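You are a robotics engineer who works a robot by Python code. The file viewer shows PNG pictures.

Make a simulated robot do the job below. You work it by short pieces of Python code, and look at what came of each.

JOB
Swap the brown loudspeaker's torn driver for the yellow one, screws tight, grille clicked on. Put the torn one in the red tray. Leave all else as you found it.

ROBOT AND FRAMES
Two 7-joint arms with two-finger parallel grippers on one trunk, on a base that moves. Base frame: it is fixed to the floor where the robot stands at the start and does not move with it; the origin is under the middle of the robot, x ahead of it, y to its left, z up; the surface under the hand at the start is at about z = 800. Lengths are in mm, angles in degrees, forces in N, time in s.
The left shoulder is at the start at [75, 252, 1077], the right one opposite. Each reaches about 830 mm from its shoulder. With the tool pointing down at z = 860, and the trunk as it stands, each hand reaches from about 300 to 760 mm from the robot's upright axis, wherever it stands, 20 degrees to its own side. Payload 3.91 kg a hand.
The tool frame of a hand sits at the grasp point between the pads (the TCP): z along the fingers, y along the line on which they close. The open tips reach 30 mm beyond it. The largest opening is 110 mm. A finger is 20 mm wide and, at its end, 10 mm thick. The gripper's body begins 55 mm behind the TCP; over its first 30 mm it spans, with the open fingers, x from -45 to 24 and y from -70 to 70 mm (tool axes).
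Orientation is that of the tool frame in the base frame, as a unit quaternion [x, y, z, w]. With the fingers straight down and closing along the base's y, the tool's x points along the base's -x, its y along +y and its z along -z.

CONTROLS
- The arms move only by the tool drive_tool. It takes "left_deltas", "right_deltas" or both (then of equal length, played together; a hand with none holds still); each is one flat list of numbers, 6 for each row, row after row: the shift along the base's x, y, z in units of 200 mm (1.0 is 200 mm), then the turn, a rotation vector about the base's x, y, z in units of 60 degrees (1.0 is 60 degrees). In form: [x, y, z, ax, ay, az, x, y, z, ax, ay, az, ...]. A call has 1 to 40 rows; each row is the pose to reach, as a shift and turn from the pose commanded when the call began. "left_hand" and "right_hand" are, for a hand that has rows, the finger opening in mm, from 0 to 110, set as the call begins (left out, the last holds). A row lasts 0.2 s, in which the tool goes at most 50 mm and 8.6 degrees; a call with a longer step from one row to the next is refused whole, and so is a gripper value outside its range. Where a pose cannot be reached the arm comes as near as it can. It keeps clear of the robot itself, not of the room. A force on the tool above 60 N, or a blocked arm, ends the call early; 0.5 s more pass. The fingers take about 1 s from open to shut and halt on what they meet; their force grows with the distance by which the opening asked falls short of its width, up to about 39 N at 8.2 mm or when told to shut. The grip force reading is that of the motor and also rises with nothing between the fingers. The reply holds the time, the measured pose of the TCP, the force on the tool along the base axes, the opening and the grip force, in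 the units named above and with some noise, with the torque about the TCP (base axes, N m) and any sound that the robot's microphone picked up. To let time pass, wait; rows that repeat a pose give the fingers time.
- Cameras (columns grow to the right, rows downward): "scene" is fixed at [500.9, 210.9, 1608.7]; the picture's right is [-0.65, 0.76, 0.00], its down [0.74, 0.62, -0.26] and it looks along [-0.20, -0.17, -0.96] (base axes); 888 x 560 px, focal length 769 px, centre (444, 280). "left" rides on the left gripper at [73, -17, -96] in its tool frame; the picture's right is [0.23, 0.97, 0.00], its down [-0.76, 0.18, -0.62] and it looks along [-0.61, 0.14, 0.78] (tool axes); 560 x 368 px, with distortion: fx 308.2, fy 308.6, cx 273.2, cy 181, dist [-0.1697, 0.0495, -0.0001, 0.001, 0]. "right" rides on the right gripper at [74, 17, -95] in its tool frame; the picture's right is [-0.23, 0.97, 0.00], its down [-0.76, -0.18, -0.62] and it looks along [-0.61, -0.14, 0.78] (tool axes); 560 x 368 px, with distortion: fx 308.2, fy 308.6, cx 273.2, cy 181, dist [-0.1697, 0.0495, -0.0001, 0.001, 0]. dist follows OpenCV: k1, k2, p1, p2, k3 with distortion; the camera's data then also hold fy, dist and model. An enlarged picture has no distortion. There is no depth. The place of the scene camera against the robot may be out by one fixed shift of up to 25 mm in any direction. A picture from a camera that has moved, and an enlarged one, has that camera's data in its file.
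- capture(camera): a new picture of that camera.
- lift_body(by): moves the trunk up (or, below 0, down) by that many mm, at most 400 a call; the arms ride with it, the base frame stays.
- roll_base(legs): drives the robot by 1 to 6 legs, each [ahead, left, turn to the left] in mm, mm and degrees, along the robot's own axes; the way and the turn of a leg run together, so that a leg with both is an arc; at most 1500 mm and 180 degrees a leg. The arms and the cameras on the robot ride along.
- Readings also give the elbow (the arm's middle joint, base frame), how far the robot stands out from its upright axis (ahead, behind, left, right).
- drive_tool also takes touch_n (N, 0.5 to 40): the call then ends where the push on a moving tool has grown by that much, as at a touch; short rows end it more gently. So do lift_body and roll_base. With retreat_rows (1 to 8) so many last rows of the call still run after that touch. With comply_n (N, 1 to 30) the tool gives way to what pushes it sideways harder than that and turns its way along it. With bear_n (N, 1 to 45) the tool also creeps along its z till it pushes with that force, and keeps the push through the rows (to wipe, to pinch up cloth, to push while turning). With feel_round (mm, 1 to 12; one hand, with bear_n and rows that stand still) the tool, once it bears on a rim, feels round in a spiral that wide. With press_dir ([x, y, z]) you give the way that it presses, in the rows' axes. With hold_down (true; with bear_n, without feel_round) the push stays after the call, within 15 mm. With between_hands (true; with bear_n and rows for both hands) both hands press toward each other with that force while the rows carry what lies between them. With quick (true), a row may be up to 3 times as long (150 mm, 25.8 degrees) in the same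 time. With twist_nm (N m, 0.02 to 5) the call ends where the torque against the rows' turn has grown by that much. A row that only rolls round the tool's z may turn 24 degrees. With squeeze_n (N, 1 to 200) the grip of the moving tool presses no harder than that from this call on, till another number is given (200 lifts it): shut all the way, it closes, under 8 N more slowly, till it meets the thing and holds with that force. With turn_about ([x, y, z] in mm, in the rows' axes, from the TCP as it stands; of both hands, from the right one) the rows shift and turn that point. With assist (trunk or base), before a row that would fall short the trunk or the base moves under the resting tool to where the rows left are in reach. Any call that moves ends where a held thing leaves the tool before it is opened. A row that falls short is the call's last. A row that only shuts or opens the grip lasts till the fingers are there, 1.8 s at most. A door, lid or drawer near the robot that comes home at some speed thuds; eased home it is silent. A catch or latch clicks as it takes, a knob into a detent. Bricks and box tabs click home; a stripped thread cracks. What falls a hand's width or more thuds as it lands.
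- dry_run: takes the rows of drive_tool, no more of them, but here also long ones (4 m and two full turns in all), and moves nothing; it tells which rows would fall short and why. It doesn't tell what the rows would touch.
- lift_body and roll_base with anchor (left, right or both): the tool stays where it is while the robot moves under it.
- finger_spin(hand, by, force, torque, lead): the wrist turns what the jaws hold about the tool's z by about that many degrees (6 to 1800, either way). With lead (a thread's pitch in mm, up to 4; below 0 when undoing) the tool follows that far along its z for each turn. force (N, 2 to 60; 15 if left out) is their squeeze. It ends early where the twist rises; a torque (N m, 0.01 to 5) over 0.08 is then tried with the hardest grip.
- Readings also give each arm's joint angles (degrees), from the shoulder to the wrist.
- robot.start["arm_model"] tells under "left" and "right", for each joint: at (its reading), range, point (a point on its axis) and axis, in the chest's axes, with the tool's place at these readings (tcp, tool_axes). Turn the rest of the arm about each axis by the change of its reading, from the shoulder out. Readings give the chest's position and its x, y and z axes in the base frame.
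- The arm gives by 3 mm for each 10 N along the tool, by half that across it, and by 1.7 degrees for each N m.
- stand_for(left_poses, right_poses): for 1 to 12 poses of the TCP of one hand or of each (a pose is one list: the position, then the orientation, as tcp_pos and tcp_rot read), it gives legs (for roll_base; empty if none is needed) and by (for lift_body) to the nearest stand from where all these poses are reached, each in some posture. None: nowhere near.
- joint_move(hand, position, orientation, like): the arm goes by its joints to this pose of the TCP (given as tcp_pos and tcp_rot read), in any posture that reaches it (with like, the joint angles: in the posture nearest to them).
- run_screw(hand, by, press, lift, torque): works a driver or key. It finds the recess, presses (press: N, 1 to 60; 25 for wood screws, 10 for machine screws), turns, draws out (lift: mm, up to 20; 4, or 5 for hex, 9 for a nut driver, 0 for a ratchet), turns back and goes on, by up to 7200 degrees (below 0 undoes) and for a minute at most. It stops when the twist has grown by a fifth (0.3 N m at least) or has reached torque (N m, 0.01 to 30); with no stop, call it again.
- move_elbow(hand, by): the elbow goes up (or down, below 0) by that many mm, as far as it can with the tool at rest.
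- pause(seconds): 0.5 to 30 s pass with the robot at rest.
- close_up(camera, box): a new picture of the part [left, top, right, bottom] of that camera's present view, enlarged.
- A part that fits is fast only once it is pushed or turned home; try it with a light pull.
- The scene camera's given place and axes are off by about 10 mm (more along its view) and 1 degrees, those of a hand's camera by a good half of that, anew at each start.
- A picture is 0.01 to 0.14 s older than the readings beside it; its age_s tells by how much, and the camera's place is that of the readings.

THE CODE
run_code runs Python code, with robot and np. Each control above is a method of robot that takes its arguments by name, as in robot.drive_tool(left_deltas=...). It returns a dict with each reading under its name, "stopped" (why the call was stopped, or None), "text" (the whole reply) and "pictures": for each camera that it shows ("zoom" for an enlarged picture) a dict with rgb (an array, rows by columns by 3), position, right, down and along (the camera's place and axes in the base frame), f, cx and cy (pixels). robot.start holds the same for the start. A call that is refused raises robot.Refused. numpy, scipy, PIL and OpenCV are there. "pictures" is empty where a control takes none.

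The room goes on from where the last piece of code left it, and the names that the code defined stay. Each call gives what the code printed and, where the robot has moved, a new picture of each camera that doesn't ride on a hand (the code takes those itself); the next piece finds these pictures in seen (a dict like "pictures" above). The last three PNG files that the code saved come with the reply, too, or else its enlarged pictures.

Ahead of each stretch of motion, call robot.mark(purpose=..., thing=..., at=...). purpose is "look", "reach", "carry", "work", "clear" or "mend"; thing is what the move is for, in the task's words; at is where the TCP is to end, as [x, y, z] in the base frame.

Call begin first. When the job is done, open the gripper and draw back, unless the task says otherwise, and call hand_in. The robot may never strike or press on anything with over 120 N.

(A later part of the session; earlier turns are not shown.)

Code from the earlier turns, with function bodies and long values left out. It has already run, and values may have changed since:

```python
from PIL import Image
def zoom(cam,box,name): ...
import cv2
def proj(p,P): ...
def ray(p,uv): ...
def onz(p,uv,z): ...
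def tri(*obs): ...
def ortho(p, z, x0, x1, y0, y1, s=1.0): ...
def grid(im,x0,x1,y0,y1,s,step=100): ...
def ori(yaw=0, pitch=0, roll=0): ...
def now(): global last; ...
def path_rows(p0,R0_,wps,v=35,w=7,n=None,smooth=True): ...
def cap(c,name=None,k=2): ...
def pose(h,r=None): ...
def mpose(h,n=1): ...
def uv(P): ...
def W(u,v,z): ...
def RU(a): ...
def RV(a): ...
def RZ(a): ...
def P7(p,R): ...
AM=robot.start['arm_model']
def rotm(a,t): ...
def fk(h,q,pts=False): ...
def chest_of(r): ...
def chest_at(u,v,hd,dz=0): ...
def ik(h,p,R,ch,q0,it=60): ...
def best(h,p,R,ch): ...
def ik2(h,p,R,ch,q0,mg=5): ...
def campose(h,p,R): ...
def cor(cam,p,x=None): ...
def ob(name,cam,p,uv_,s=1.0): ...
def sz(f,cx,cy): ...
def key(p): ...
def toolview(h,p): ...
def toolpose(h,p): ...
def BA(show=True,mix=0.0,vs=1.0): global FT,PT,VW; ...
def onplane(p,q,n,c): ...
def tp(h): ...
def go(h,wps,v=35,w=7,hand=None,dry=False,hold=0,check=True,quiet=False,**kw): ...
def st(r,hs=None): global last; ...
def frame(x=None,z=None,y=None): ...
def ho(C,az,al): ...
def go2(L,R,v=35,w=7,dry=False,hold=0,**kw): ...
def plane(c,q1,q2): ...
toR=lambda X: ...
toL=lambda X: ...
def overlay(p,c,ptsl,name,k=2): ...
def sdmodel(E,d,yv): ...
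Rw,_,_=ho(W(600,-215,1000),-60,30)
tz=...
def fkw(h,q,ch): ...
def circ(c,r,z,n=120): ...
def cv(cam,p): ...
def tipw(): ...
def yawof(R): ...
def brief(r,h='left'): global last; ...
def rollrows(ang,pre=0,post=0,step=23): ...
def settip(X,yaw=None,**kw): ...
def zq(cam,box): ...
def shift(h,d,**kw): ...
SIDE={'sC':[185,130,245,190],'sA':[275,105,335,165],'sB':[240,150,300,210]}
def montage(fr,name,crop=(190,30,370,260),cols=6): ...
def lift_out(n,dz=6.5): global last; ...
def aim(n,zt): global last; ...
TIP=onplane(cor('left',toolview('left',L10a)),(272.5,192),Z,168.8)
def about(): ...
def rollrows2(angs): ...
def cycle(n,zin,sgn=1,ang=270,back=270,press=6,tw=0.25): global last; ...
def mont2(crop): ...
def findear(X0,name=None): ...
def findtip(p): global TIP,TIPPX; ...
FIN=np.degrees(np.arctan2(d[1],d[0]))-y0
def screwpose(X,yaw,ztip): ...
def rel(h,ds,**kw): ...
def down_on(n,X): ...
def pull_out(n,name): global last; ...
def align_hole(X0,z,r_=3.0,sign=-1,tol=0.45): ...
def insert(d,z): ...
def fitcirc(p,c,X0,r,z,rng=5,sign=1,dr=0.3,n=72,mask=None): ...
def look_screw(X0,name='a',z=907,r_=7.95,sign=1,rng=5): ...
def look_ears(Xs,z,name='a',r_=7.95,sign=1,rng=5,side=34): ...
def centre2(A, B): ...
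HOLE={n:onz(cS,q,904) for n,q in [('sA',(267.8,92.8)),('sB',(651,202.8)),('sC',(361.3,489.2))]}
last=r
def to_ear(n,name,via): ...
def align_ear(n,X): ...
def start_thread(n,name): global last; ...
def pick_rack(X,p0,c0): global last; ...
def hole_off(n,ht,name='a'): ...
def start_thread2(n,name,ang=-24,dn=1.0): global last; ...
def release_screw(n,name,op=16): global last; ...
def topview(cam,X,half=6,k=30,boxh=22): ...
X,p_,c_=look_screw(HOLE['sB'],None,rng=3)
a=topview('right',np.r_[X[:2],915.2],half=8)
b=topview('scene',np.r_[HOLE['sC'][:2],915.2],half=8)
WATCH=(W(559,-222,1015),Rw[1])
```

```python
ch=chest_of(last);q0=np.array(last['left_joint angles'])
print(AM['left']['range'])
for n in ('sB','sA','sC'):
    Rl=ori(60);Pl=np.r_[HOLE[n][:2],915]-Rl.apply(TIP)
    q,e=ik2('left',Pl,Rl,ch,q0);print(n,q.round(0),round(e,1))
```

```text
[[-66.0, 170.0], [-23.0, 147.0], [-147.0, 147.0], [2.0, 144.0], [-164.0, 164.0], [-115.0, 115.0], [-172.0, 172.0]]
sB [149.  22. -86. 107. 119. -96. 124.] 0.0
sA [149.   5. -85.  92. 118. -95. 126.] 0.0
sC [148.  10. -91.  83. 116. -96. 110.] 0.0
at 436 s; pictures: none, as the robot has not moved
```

```python
yaw=14;Rl=ori(yaw);Pl=np.r_[HOLE['sB'][:2],924]-Rl.apply(TIP)
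robot.mark(purpose='carry',thing='screwdriver',at=Pl.tolist())
r=go2([(W(468,215,1114),ori(51+(yaw-51)*0.5)),(Pl+[0,0,18],Rl),(Pl,Rl)],[(W(475,-30,1000),None),WATCH],right_hand=90,squeeze_n=200)
X,s=findear(PT['sB'],'a');print(uv(X),s,uv(tipw()[0]-X))
p=zq('right',SIDE['sB']);Image.fromarray(p['rgb']).resize((1120,738),Image.LANCZOS).save('b.png')
print(about())
```

```text
t=438.5 stopped=None
left: cam-uv [ 463.4   12.5 1093.2] z [   0.1   -0.  -100. ] read [420.3, 192.6, 1095.0] F [0.3, 0.8, 0.1] T [-0.03, -0.01, 0.0] open 29.1 grip 39.1 J [148.1, 20.5, -83.4, 104.8, 118.6, -98.3, 78.7]
right: cam-uv [ 559.3 -221.2 1016.3] z [-24.7  43.7 -86.5] read [601.8, 20.0, 1017.7] F [0.5, -0.4, 0.7] T [0.0, 0.0, 0.01] open 90.4 grip 0.1 J [126.4, 47.1, -79.6, 94.2, -56.9, 92.9, 112.1]
  > left joints allow a turn about the tool's z of: [250.0, -100.0]
  > right joints allow a turn about the tool's z of: [90.0, -290.0]
(array([274.5, 180. ]), np.float64(1.62)) [3.800e+00 1.000e-01 1.688e+02]
[460.2  14.7 907. ] 3.1139587068803576 [-0.4 -1.5 17.4]
[-3.7391540464365516, -0.7912104756236608, -0.002535979440012693]
at 438 s; pictures: scene, a.png, b.png
```

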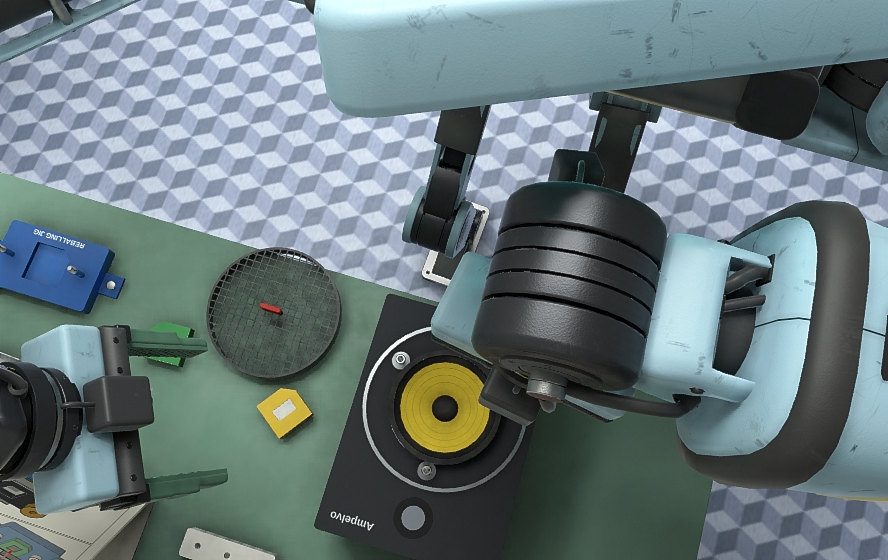

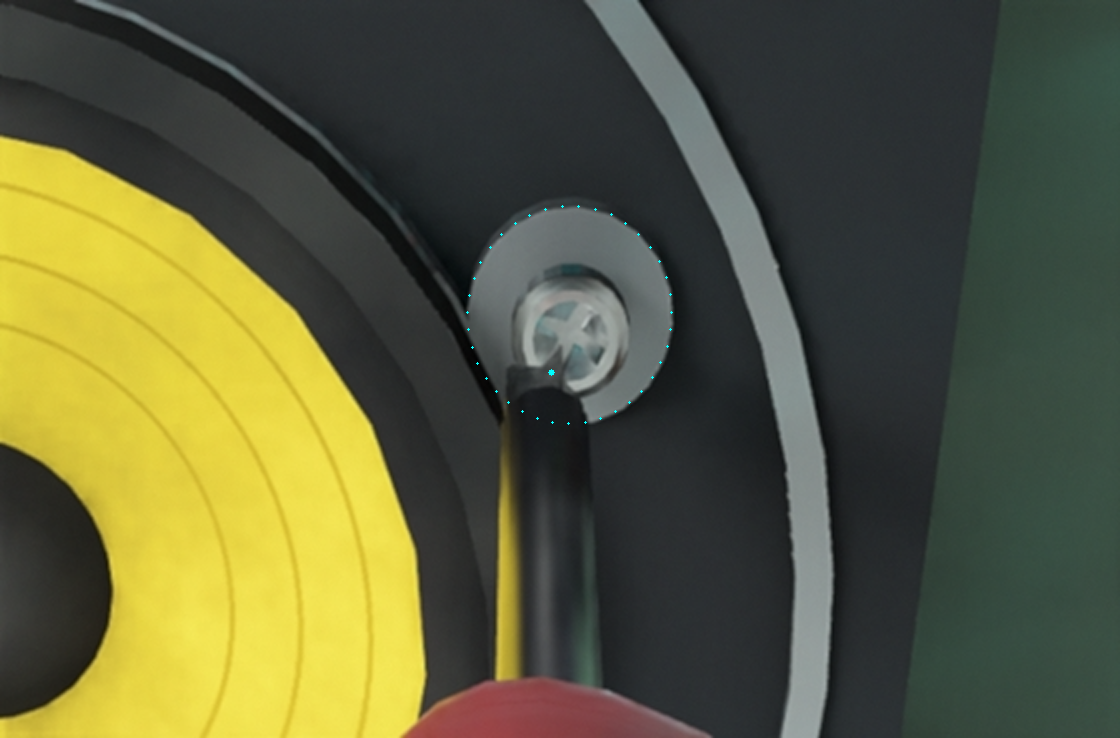

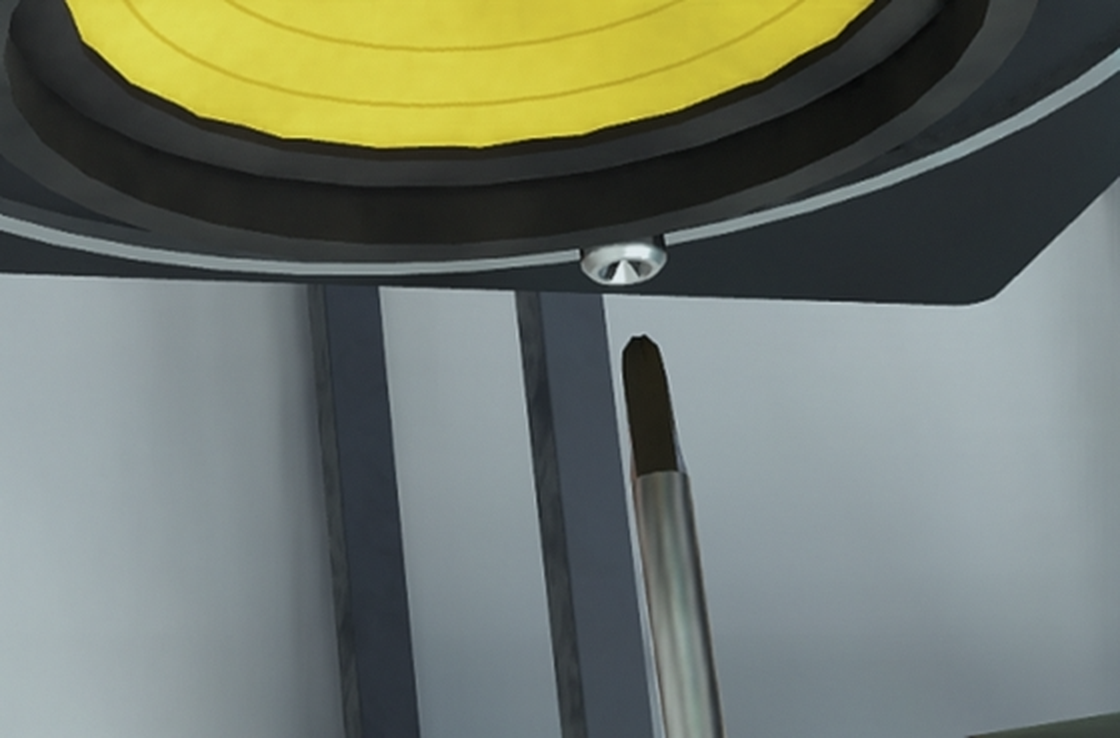

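```python
robot.mark(purpose='work',thing='near left screw',at=(np.r_[X[:2],908.5]-Rl.apply(TIP)).tolist())
off=aim('sB',916.5);print(uv(off))
X,s=findear(PT['sB'],'a');print(uv(X),s,uv(tipw()[0]-X))
def side(n,name='b'):
    p=zq('right',SIDE[n]);Image.fromarray(p['rgb']).resize((1120,738),Image.LANCZOS).save(name+'.png');return p
p=side('sB');frames=[p['rgb']];brief(last)
```

```text
[-0.9  0.8 10.5]
(array([274., 178.]), np.float64(1.75)) [  4.1   0.  168.8]
[461.1  14.5 907. ] 3.0921533575727946 [-0.9  0.8 10.5]
t=439.2 tip [460.1  15.3 917.5] lean [0.1 0.1] q7 78.8 F [-0.1, -0.2, -1.5] T [0.01, 0.0, -0.01] op 29.1 []
at 439 s; pictures: scene, a.png, b.png
```

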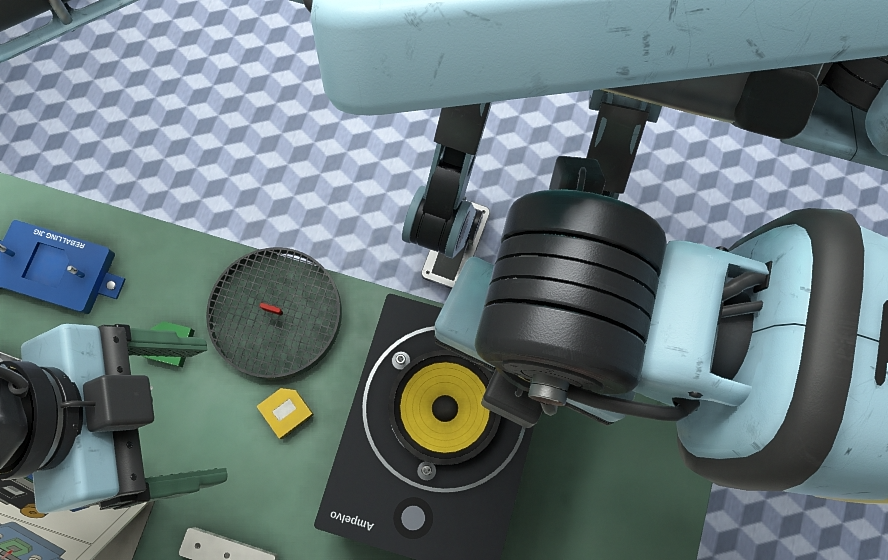

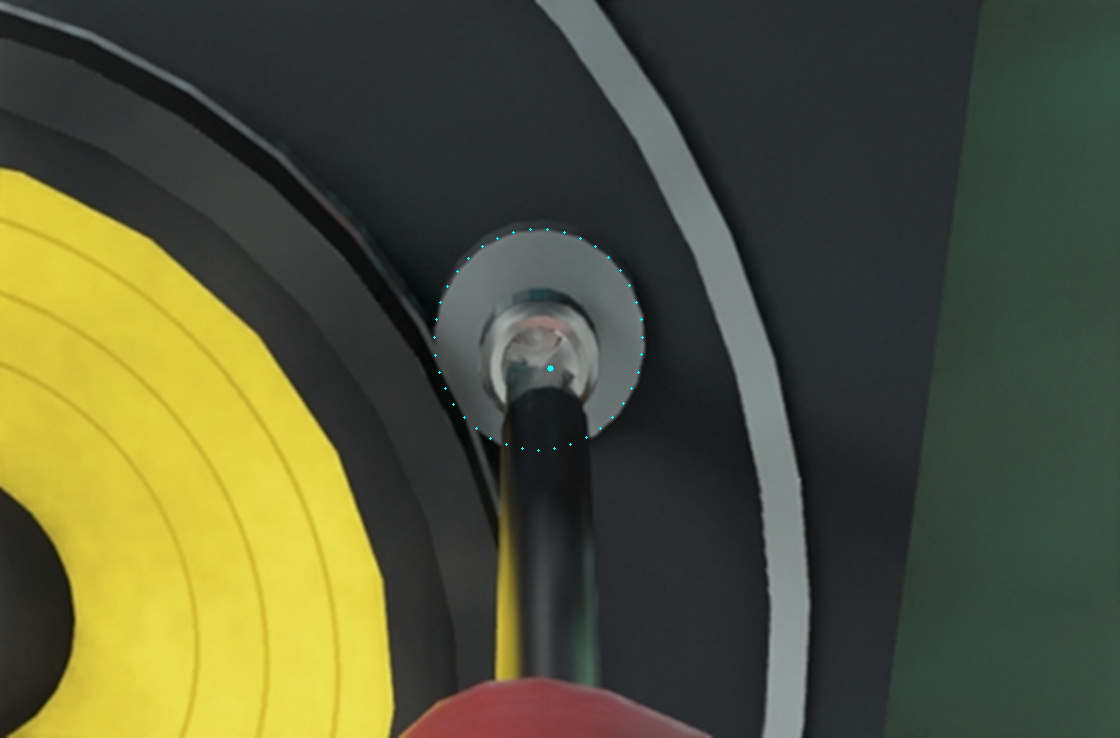

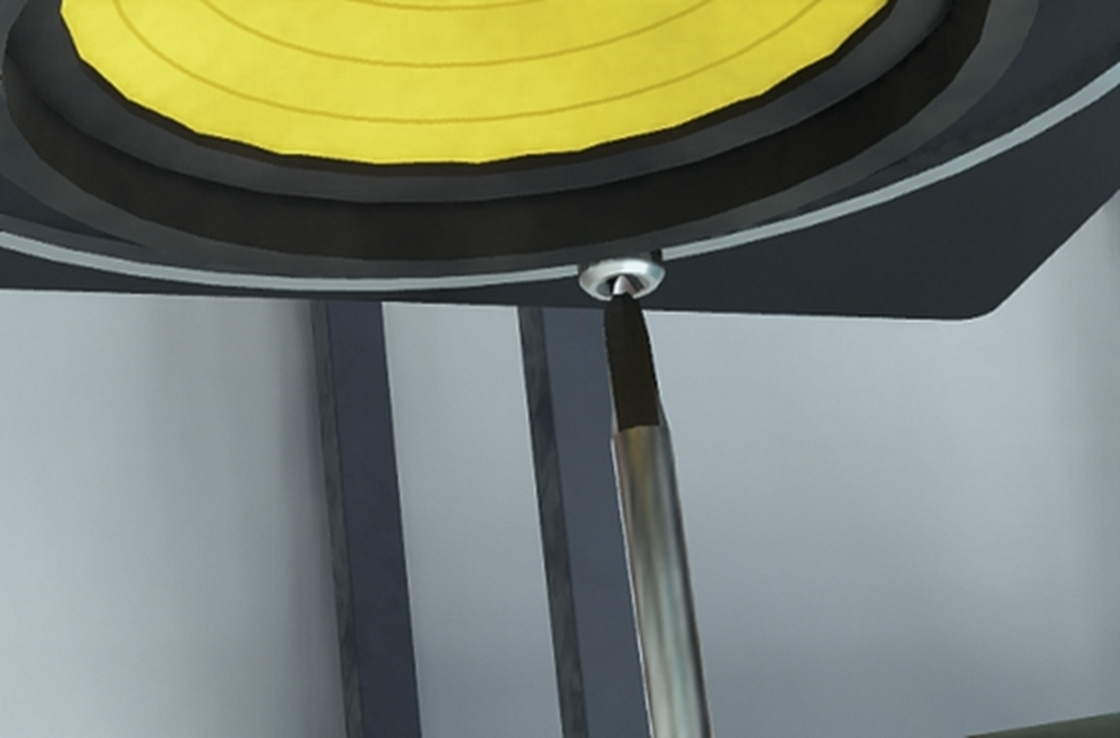

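```python
def stroke(n,ang,press,tw,d=(0,0,0),pre=2,step=23):
    rows=np.array(rollrows(-ang,pre=pre,step=step)).reshape(-1,6);rows[:,:3]+=np.array(d)/200
    r=robot.drive_tool(left_deltas=[float(x) for x in rows.ravel()],bear_n=press,turn_about=about(),twist_nm=tw);brief(r)
    X,s=findear(PT[n],'a');T=tipw()[0];print('   seat',uv(T-X));return r
r=stroke('sB',220,4,0.25,d=np.r_[-0.6*off[:2],0],pre=3)
p=side('sB')
```

```text
t=442.9 tip [459.5  14.4 913.7] lean [ 0.2 -0.2] q7 -132.2 F [0.9, 0.2, 3.3] T [-0.01, -0.1, 0.0] op 29.1 []
(array([271.5, 179.5]), np.float64(1.91)) [  3.8  -0.3 168.8]
   seat [ 0.1 -0.5  6.7]
at 443 s; pictures: scene, a.png, b.png
```

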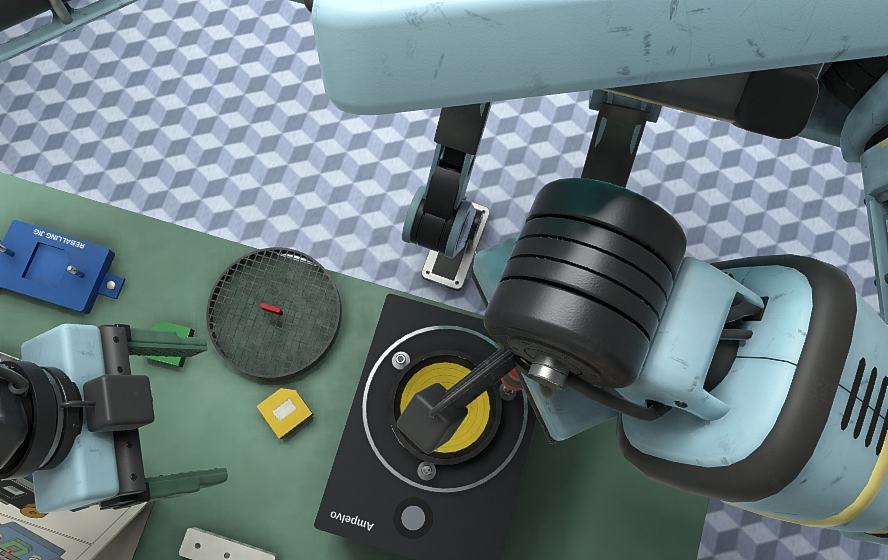

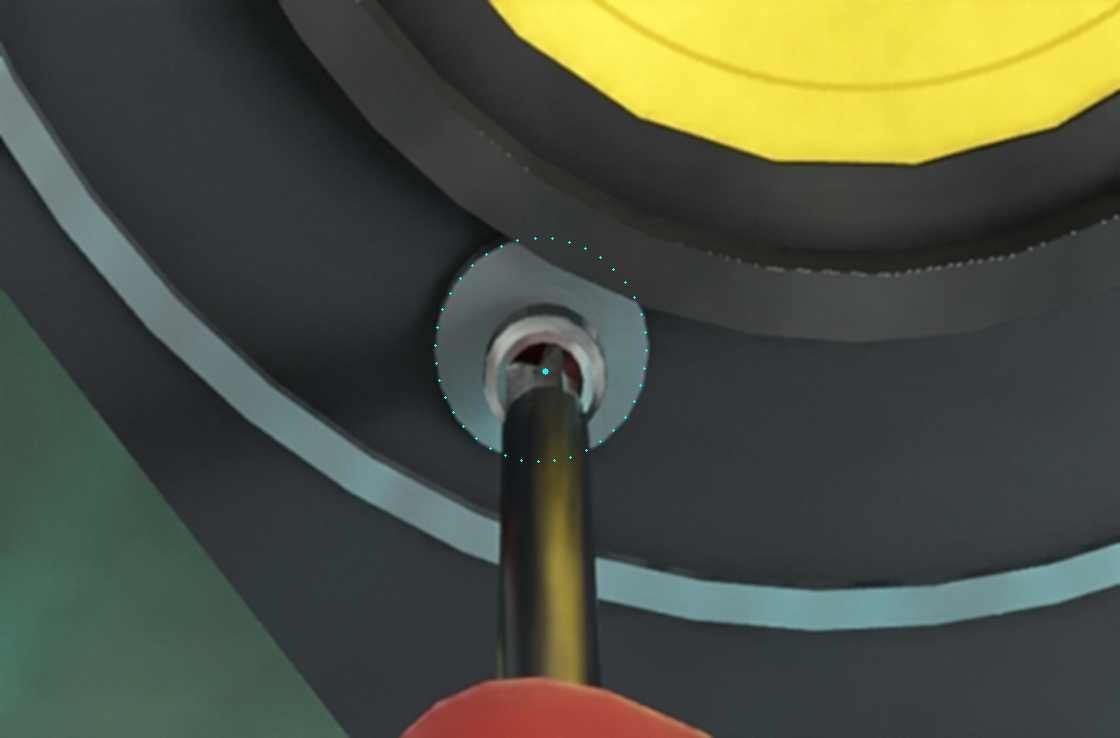

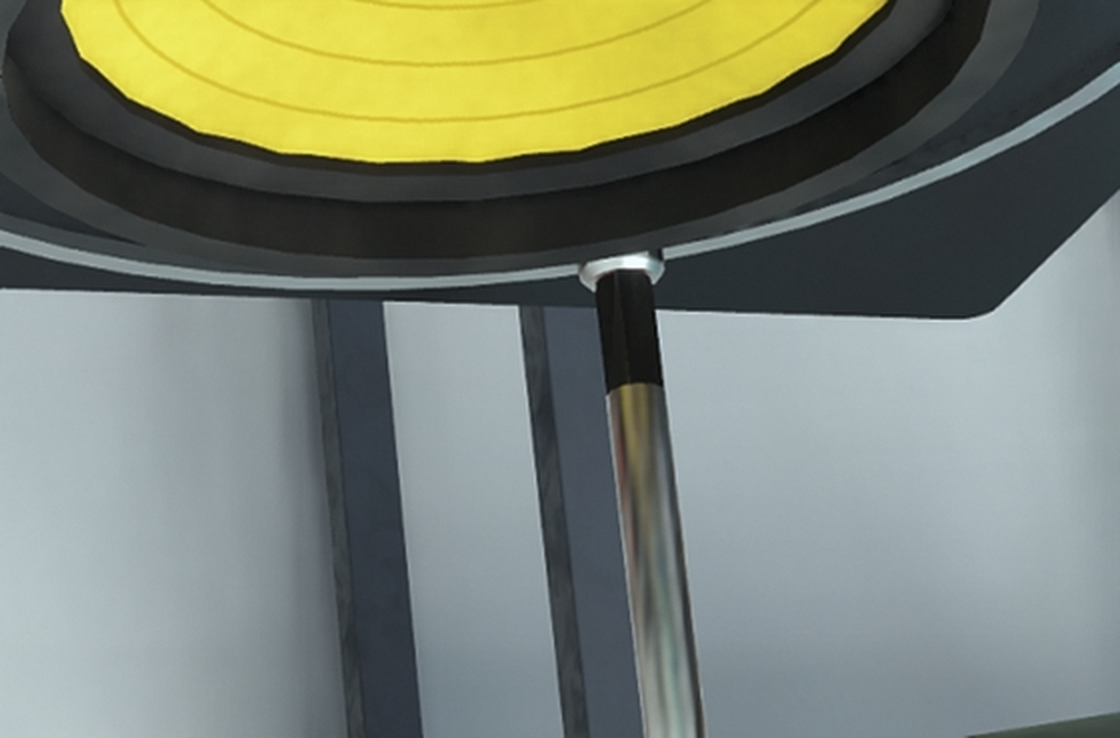

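```python
def run_in(n,k,zin,press=5,tw=0.18):
    for i in range(k):
        lift_out(n,7.5)
        z,e,r=cycle(n,zin,sgn=-1,press=press,tw=tw)
        seated.append(zq('right',SIDE[n])['rgb'])
        if r['stopped'] or e>1.8: print('STOP',e);break
        zin=0.5*(zin-0.6)+0.5*z
    return zin
seated=[p['rgb']]
zin=run_in('sB',3,913.0)
frames=seated;mont2((260,90,370,250))
```

```text
t=451.5 tip [460.2  15.4 911. ] lean [0.6 0.2] q7 -132.0 F [1.1, 0.1, 5.5] T [0.14, -0.29, 0.02] op 29.1 []
   aim [0.6 0.2 9.5] seat [-0.4 -0.1  4. ]
t=459.5 tip [460.8  15.7 911.1] lean [0.6 0.2] q7 -132.1 F [0.7, 0.5, 2.6] T [0.06, -0.13, 0.05] op 29.1 []
   aim [0.4 0.2 8.2] seat [-0.2 -0.3  4.1]
t=467.7 tip [461.2  14.3 910.9] lean [1.3 0.1] q7 -131.3 F [1.2, 1.4, 4.4] T [0.28, -0.16, 0.05] op 29.1 []
   aim [-1.  -0.7  8.7] seat [-0.2 -0.2  3.9]
at 468 s; pictures: scene, m.png
```

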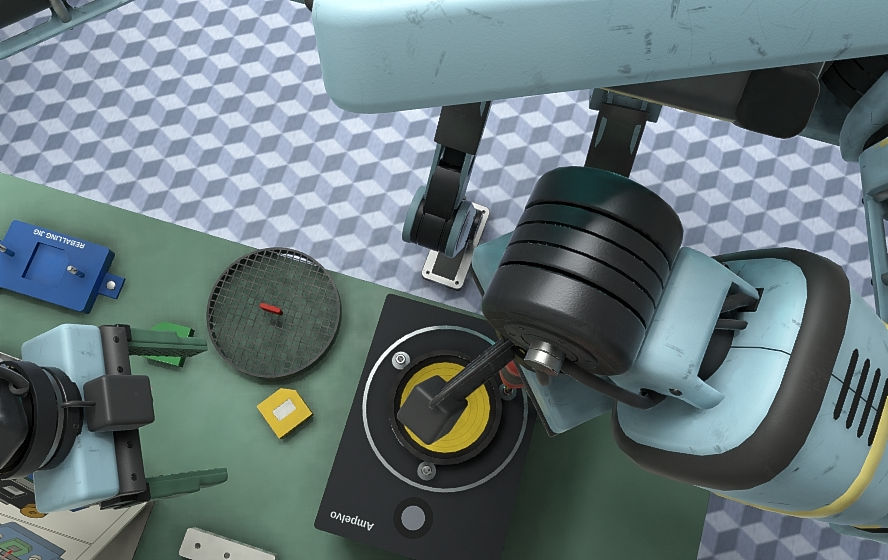

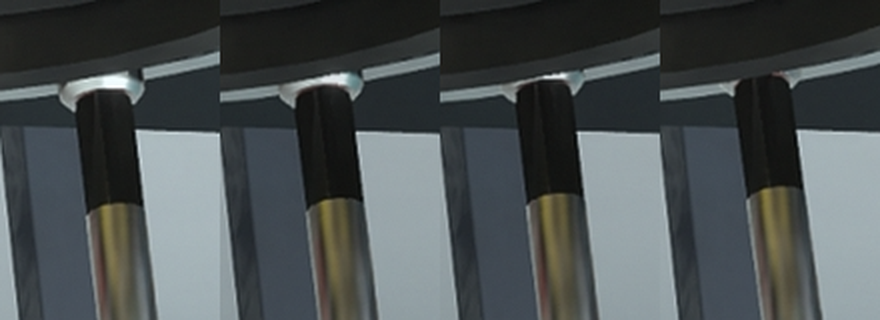

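```python
frames=[]
zin=run_in('sB',2,zin)
frames=list(seated);mont2((260,90,370,250));X,s=findear(PT['sB'],'a');print(zin)
```

```text
t=475.5 tip [461.3  16.1 910.5] lean [1.  0.2] q7 -131.5 F [0.4, 0.8, 2.9] T [0.11, -0.07, 0.01] op 29.1 []
   aim [-0.5 -0.3  6.7] seat [-0.1 -0.4  3.5]
t=484.4 tip [459.7  17.  909.2] lean [ 1.  -0.3] q7 -131.7 F [0.8, 0.9, 5.0] T [0.22, -0.23, 0.01] op 29.1 []
   aim [-0.8 -0.5  7.6] seat [-0.2 -0.2  2.2]
(array([271.5, 178.5]), np.float64(1.99)) [  3.9  -0.3 168.8]
909.4428576630846
at 484 s; pictures: scene, m.png, a.png
```

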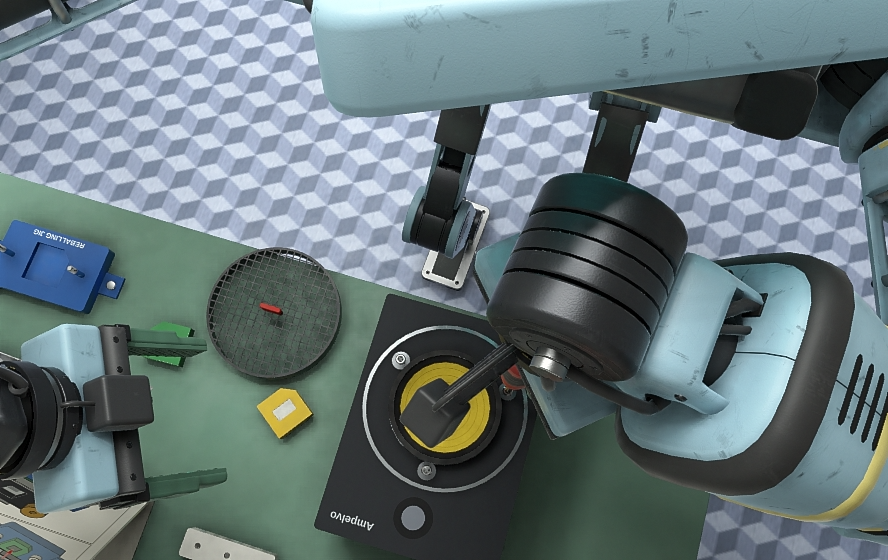

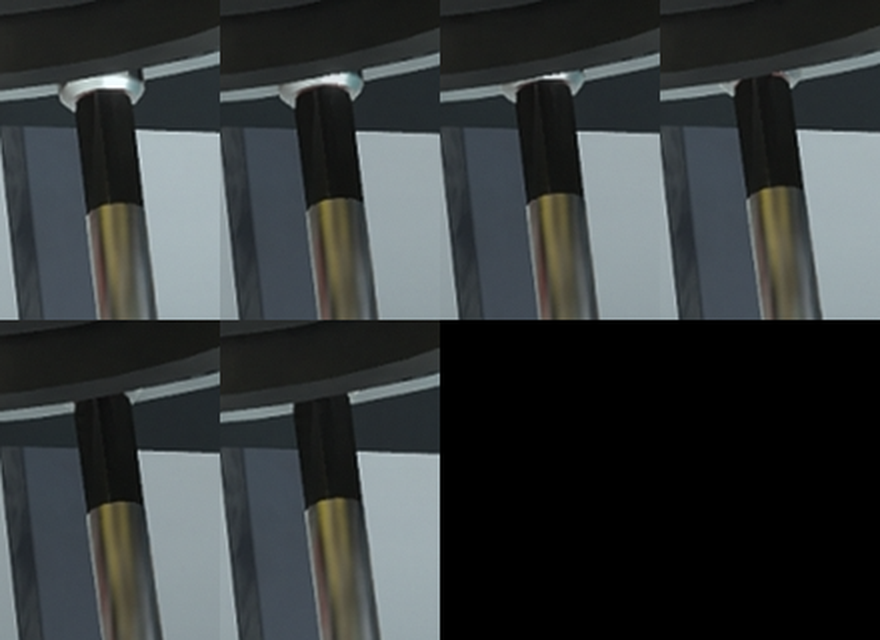

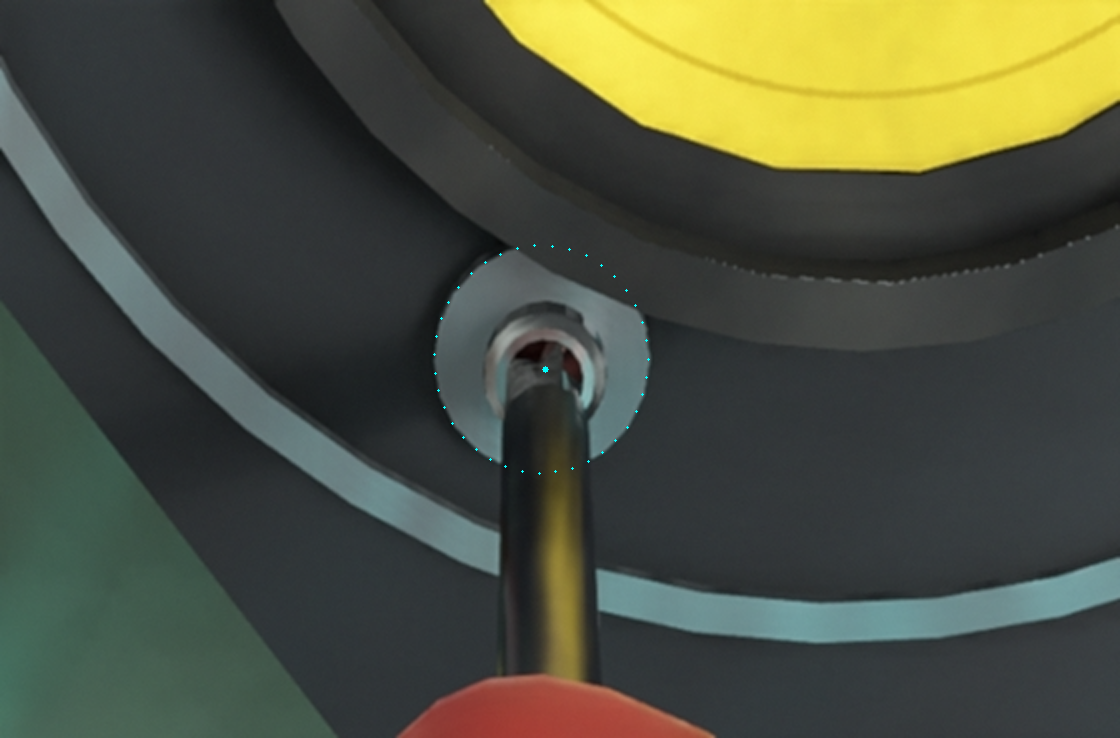

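```python
def slow_cycle(n,zin,back=270,ang=270,press=10,tw=0.22,step=10):
    global last
    lift_out(n,8.5)
    last=robot.drive_tool(left_deltas=rollrows(back),turn_about=about())
    off=aim(n,zin+3.5);print('aim',uv(off),'q7',last['left_joint angles'][6])
    r=stroke(n,ang,press,tw,step=step);seated.append(zq('right',SIDE[n])['rgb']);return r
r=slow_cycle('sB',zin)
frames=list(seated);mont2((260,90,370,250))
```

```text
aim [-0.3 -0.5  7.6] q7 124.9
t=495.1 tip [460.   15.6 908.6] lean [ 0.9 -0.6] q7 -117.2 F [0.4, -0.3, 0.0] T [-0.03, -0.02, -0.01] op 29.1 ['stopped in row 29 (left hand): the torque grew by the amount asked; the commanded pose is now the measured one']
(array([272. , 178.5]), np.float64(2.07)) [  3.9  -0.3 168.8]
   seat [-0.1 -0.2  1.6]
at 495 s; pictures: scene, a.png, m.png
```

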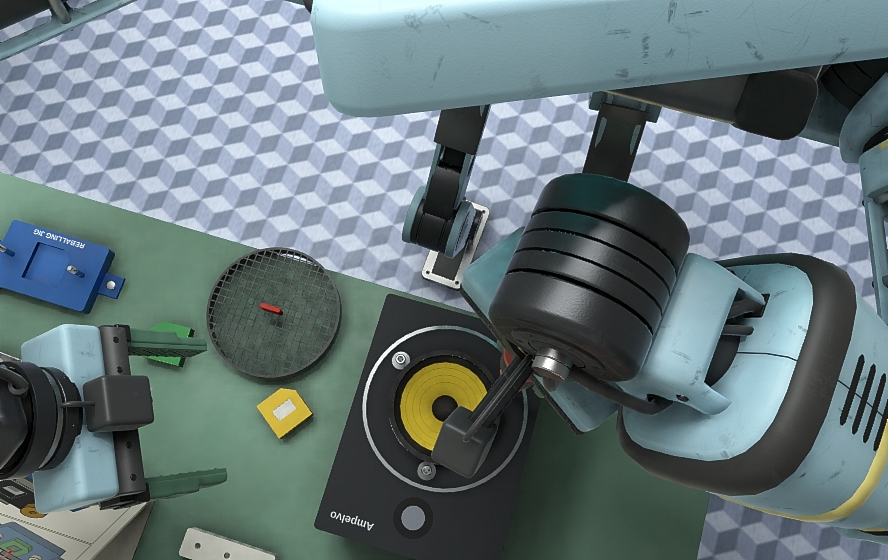

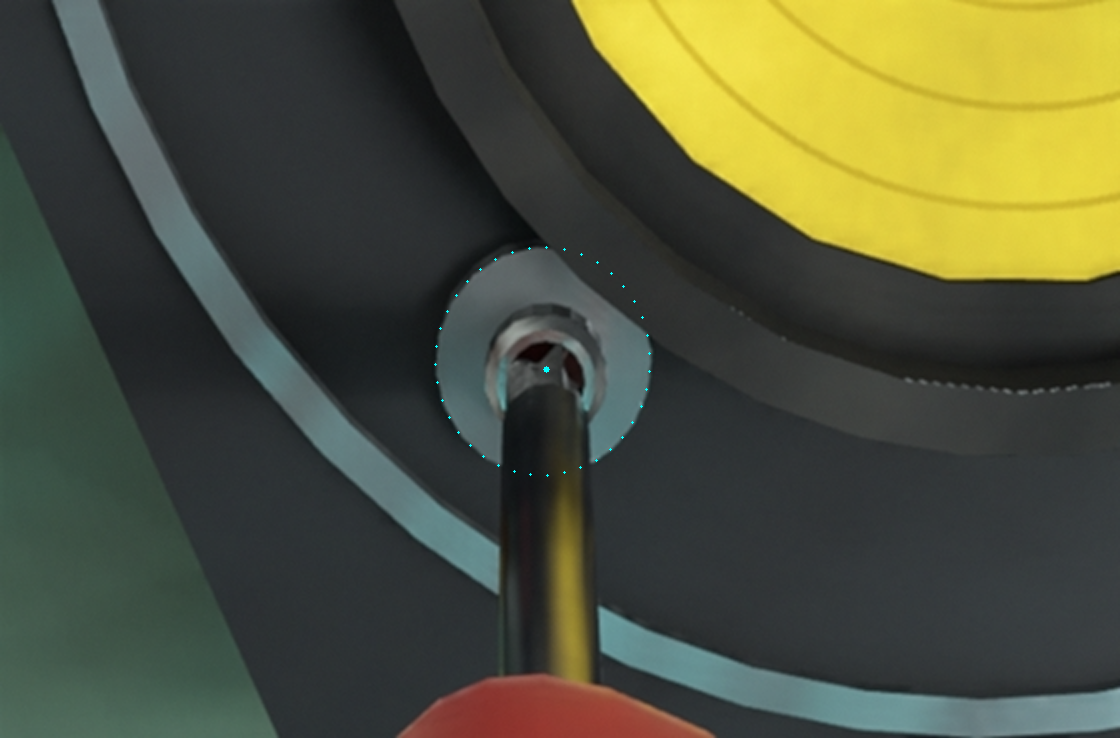

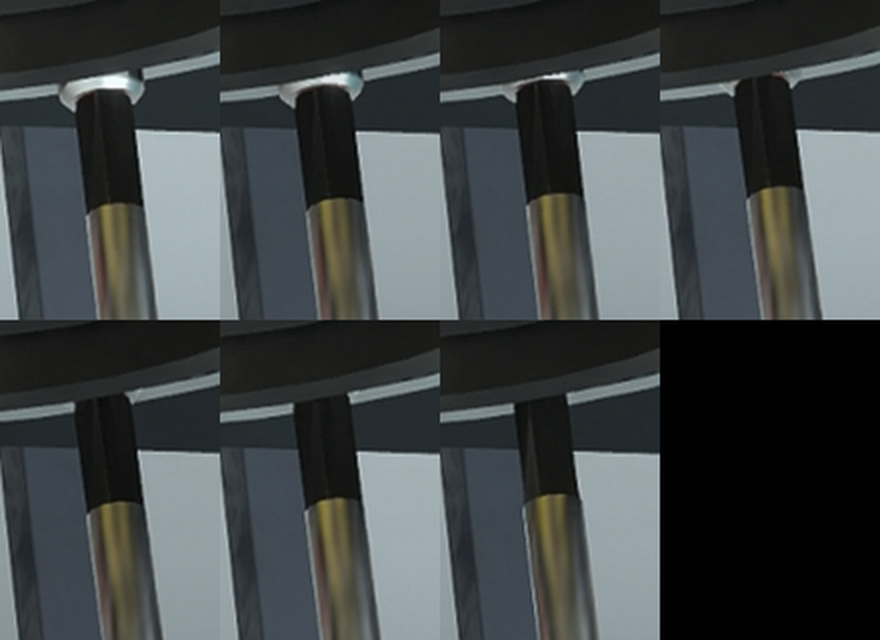

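```python
def tipzoom():
    ims=[zq('left',[262,35,293,65])['rgb'].astype(float) for i in range(4)]
    im=np.mean(ims,0);return (255*(im/255)**0.6).astype(np.uint8)[124:244,220:340]
def nip(n,ang,press=12,tw=0.55,step=2,pre=3):
    rows=rollrows(-ang,pre=pre,post=2,step=step)
    r=robot.drive_tool(left_deltas=rows,bear_n=press,turn_about=about(),twist_nm=tw);brief(r)
    R=tp('left')[1];F=np.array(r['left_ft_force']);Tq=np.array(r['left_ft_torque'])
    print('   torque about bit',(Tq-np.cross(R.apply(TIP)/1000,F)).round(2),'yaw',round(yawof(R),1));tz.append(tipzoom());return r
tz=[tipzoom()];print(yawof(tp('left')[1]))
r=nip('sB',8)
im=np.hstack(tz);Image.fromarray(im).resize((im.shape[1]*4,im.shape[0]*4),Image.LANCZOS).save('a.png')
```

```text
168.22348168122764
t=497.5 tip [459.5  16.2 908.4] lean [ 1.  -0.6] q7 -125.0 F [-1.7, 0.2, 11.0] T [-0.05, 0.12, 0.15] op 29.1 []
   torque about bit [-0.07 -0.09  0.15] yaw 160.5
at 498 s; pictures: scene, a.png
```

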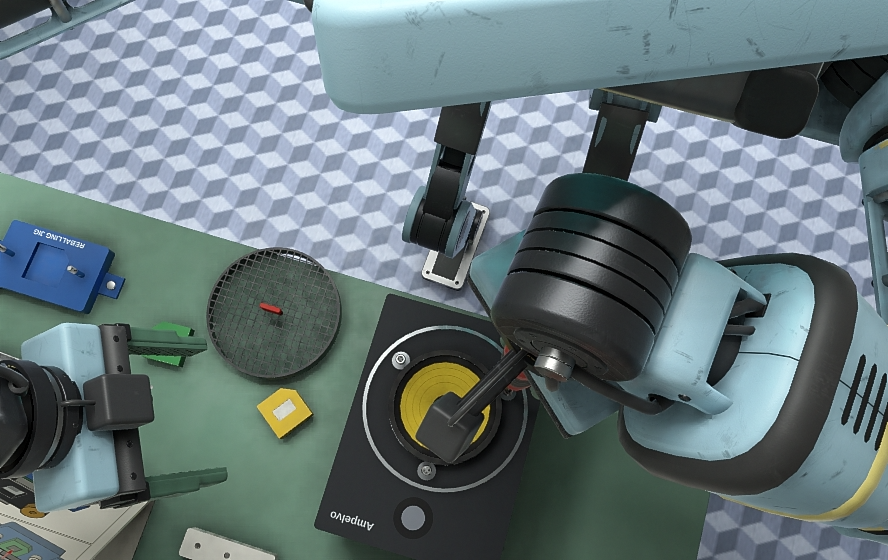

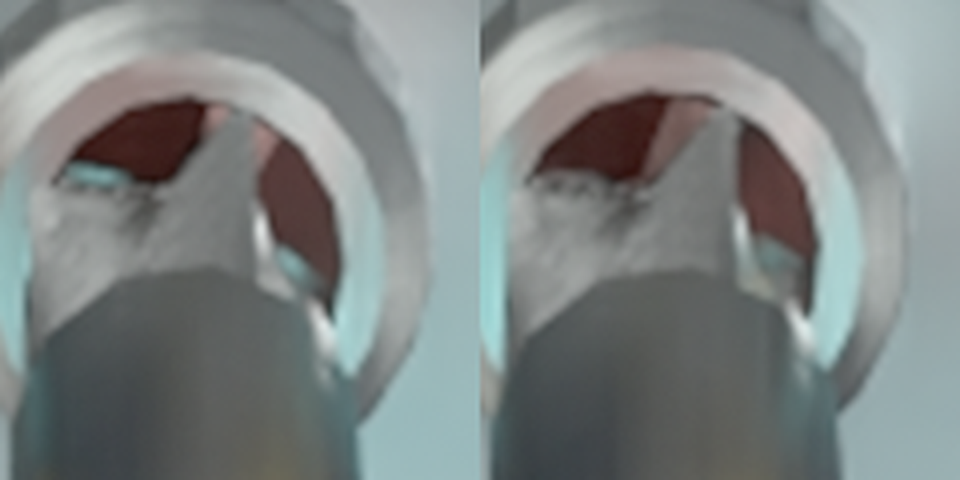

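```python
r=nip('sB',5,tw=0.4,step=1.25,pre=1)
def showtz():
    im=np.hstack(tz[-4:]);k=3 if len(tz)>2 else 4;Image.fromarray(im).resize((im.shape[1]*k,im.shape[0]*k),Image.LANCZOS).save('a.png')
showtz()
```

```text
t=499.1 tip [460.5  15.3 908.3] lean [ 0.9 -0.7] q7 -129.9 F [-0.1, 0.3, 9.4] T [-0.08, 0.06, 0.29] op 29.1 []
   torque about bit [-0.11  0.11  0.29] yaw 155.6
at 499 s; pictures: scene, a.png
```

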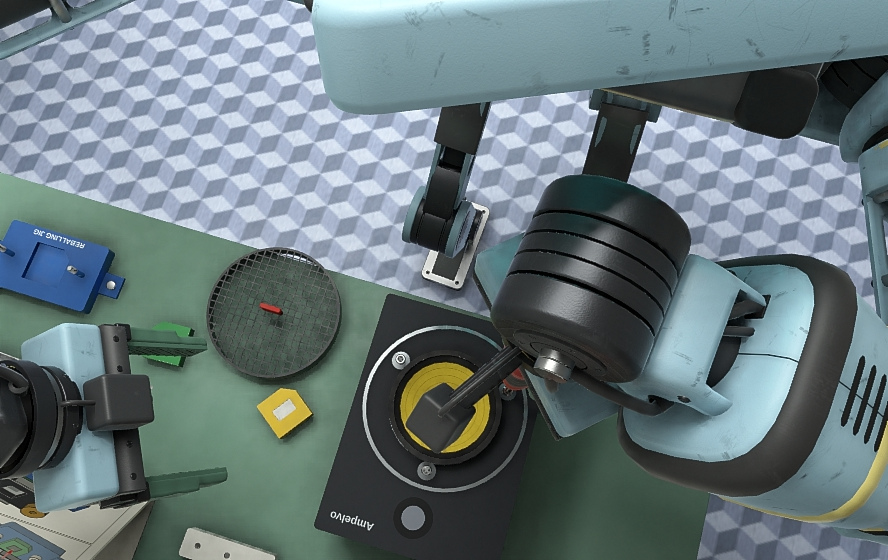

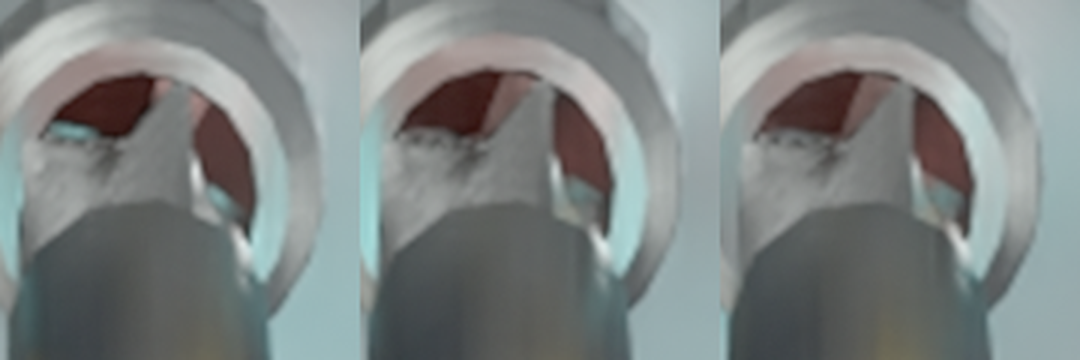

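```python
r=nip('sB',7,press=15,tw=0.33,step=1.4,pre=1);showtz()
```

```text
t=500.9 tip [460.1  16.6 908.4] lean [ 1.  -0.6] q7 -136.6 F [-0.6, 0.5, 13.9] T [0.03, 0.04, 0.38] op 29.1 []
   torque about bit [-0.02  0.03  0.38] yaw 148.9
at 501 s; pictures: scene, a.png
```

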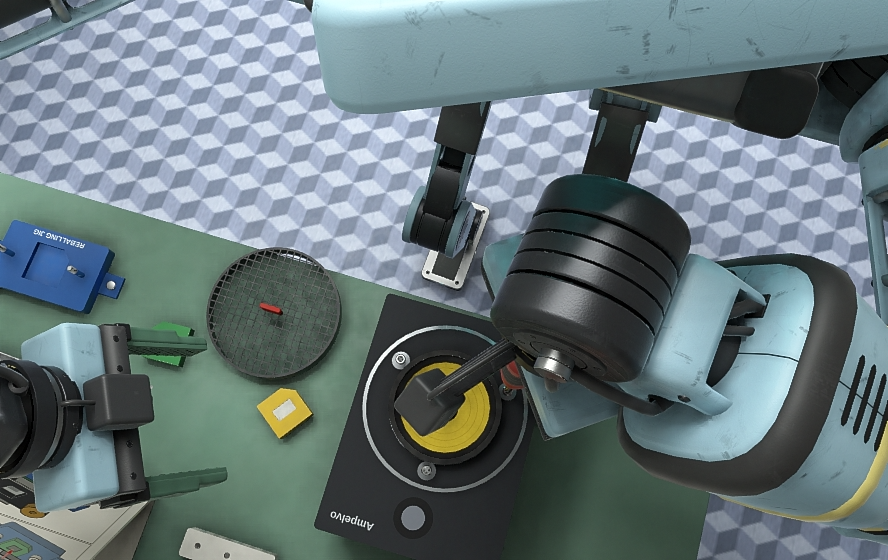

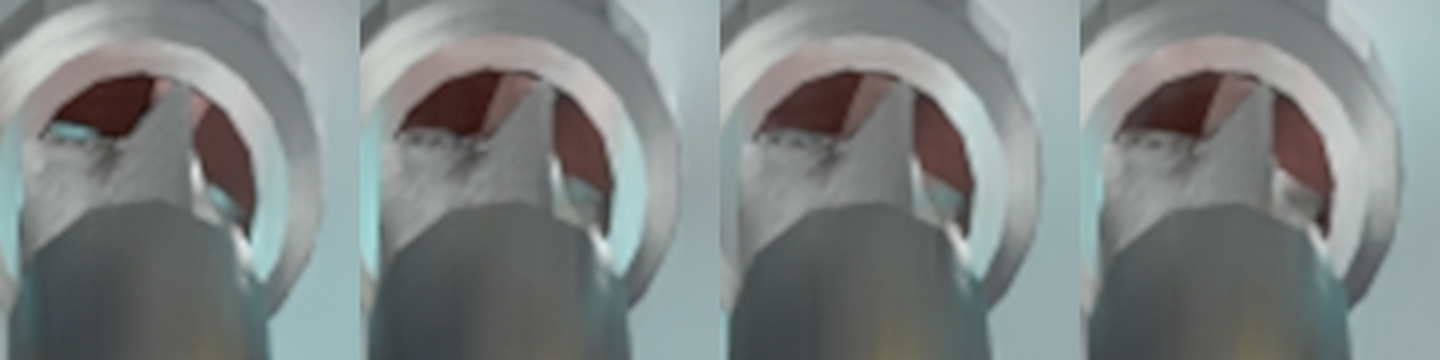

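```python
r=nip('sB',13,press=15,tw=0.3,step=2.2,pre=1);showtz()
```

```text
t=502.9 tip [461.3  14.9 909.8] lean [ 1.1 -0.7] q7 -149.5 F [-0.9, 0.8, 13.2] T [0.05, 0.04, 0.39] op 29.1 []
   torque about bit [-0.04 -0.02  0.39] yaw 136.3
at 503 s; pictures: scene, a.png
```

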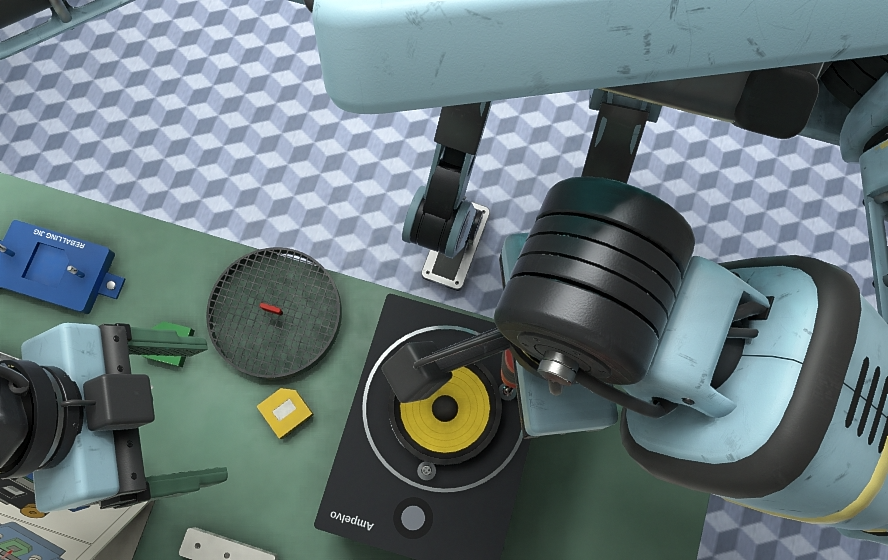

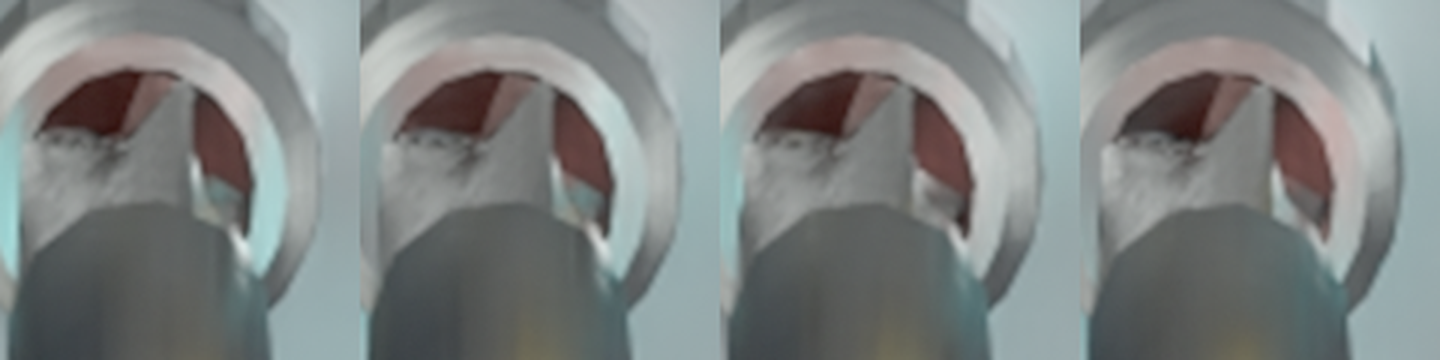

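```python
for i in range(3):
    r=robot.capture(camera='left');print(r['time_s'],r['left_ft_force'],r['left_ft_torque'])
ims=[np.array(Image.fromarray(t).resize((480,480),Image.BICUBIC)) for t in tz]
ims.append(np.zeros_like(ims[0]))
im=np.vstack([np.hstack(ims[:3]),np.hstack(ims[3:6])]).astype(float)
im=np.clip((im-60)*1.7,0,255).astype(np.uint8)
Image.fromarray(im).save('a.png')
cap('left','b');p=side('sB','c')
```

```text
Traceback (most recent call last):
  File "code133", line 2, in <module>
    r=robot.capture(camera='left');print(r['time_s'],r['left_ft_force'],r['left_ft_torque'])
                                         ~^^^^^^^^^^
KeyError: 'time_s'
at 503 s; pictures: none, as the robot has not moved
```

```python
ims=[np.array(Image.fromarray(t).resize((480,480),Image.BICUBIC)) for t in tz]
ims.append(np.zeros_like(ims[0]))
im=np.vstack([np.hstack(ims[:3]),np.hstack(ims[3:6])]).astype(float)
im=np.clip((im-60)*1.7,0,255).astype(np.uint8)
Image.fromarray(im).save('a.png')
cap('left','b');p=side('sB','c');print(last['text'][:900])
```

```text
time_s: 502.9
left_tcp_pos: [411.3, 197.8, 1079.1]
left_tcp_rot: [0.928, -0.373, 0.012, -0.002]
left_ft_force: [-0.9, 0.8, 13.2]
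left_mean force: [-0.74, 0.0, 13.71]
left_ft_torque: [0.05, 0.04, 0.39]
left_opening: 29.1
left_grip_force: 38.8
left_joint angles: [126.4, 16.6, -60.5, 109.5, 105.1, -116.4, -149.5]
left_elbow: [310.1, 454.5, 1119.7]
right_tcp_pos: [600.9, 18.8, 1017.5]
right_tcp_rot: [0.917, -0.302, -0.245, -0.084]
right_ft_force: [-0.1, -1.1, -0.4]
right_mean force: [0.19, -0.1, 0.47]
right_ft_torque: [-0.02, -0.05, -0.03]
right_opening: 90.4
right_grip_force: 0.1
right_joint angles: [127.2, 47.2, -80.7, 94.3, -56.5, 92.6, 111.9]
right_elbow: [556.2, -313.9, 1106.6]
left joints allow a turn about the tool's z of: [20.0, -340.0]
trunk travel left (down, up): [-341.0, 173.0]
robot x, y, heading: [66.3, -1.1, 23.5]
stands out: [601.0, 309.0, 390.0, 548.0]
chest position: [123.0
at 503 s; pictures: a.png, b.png, c.png
```

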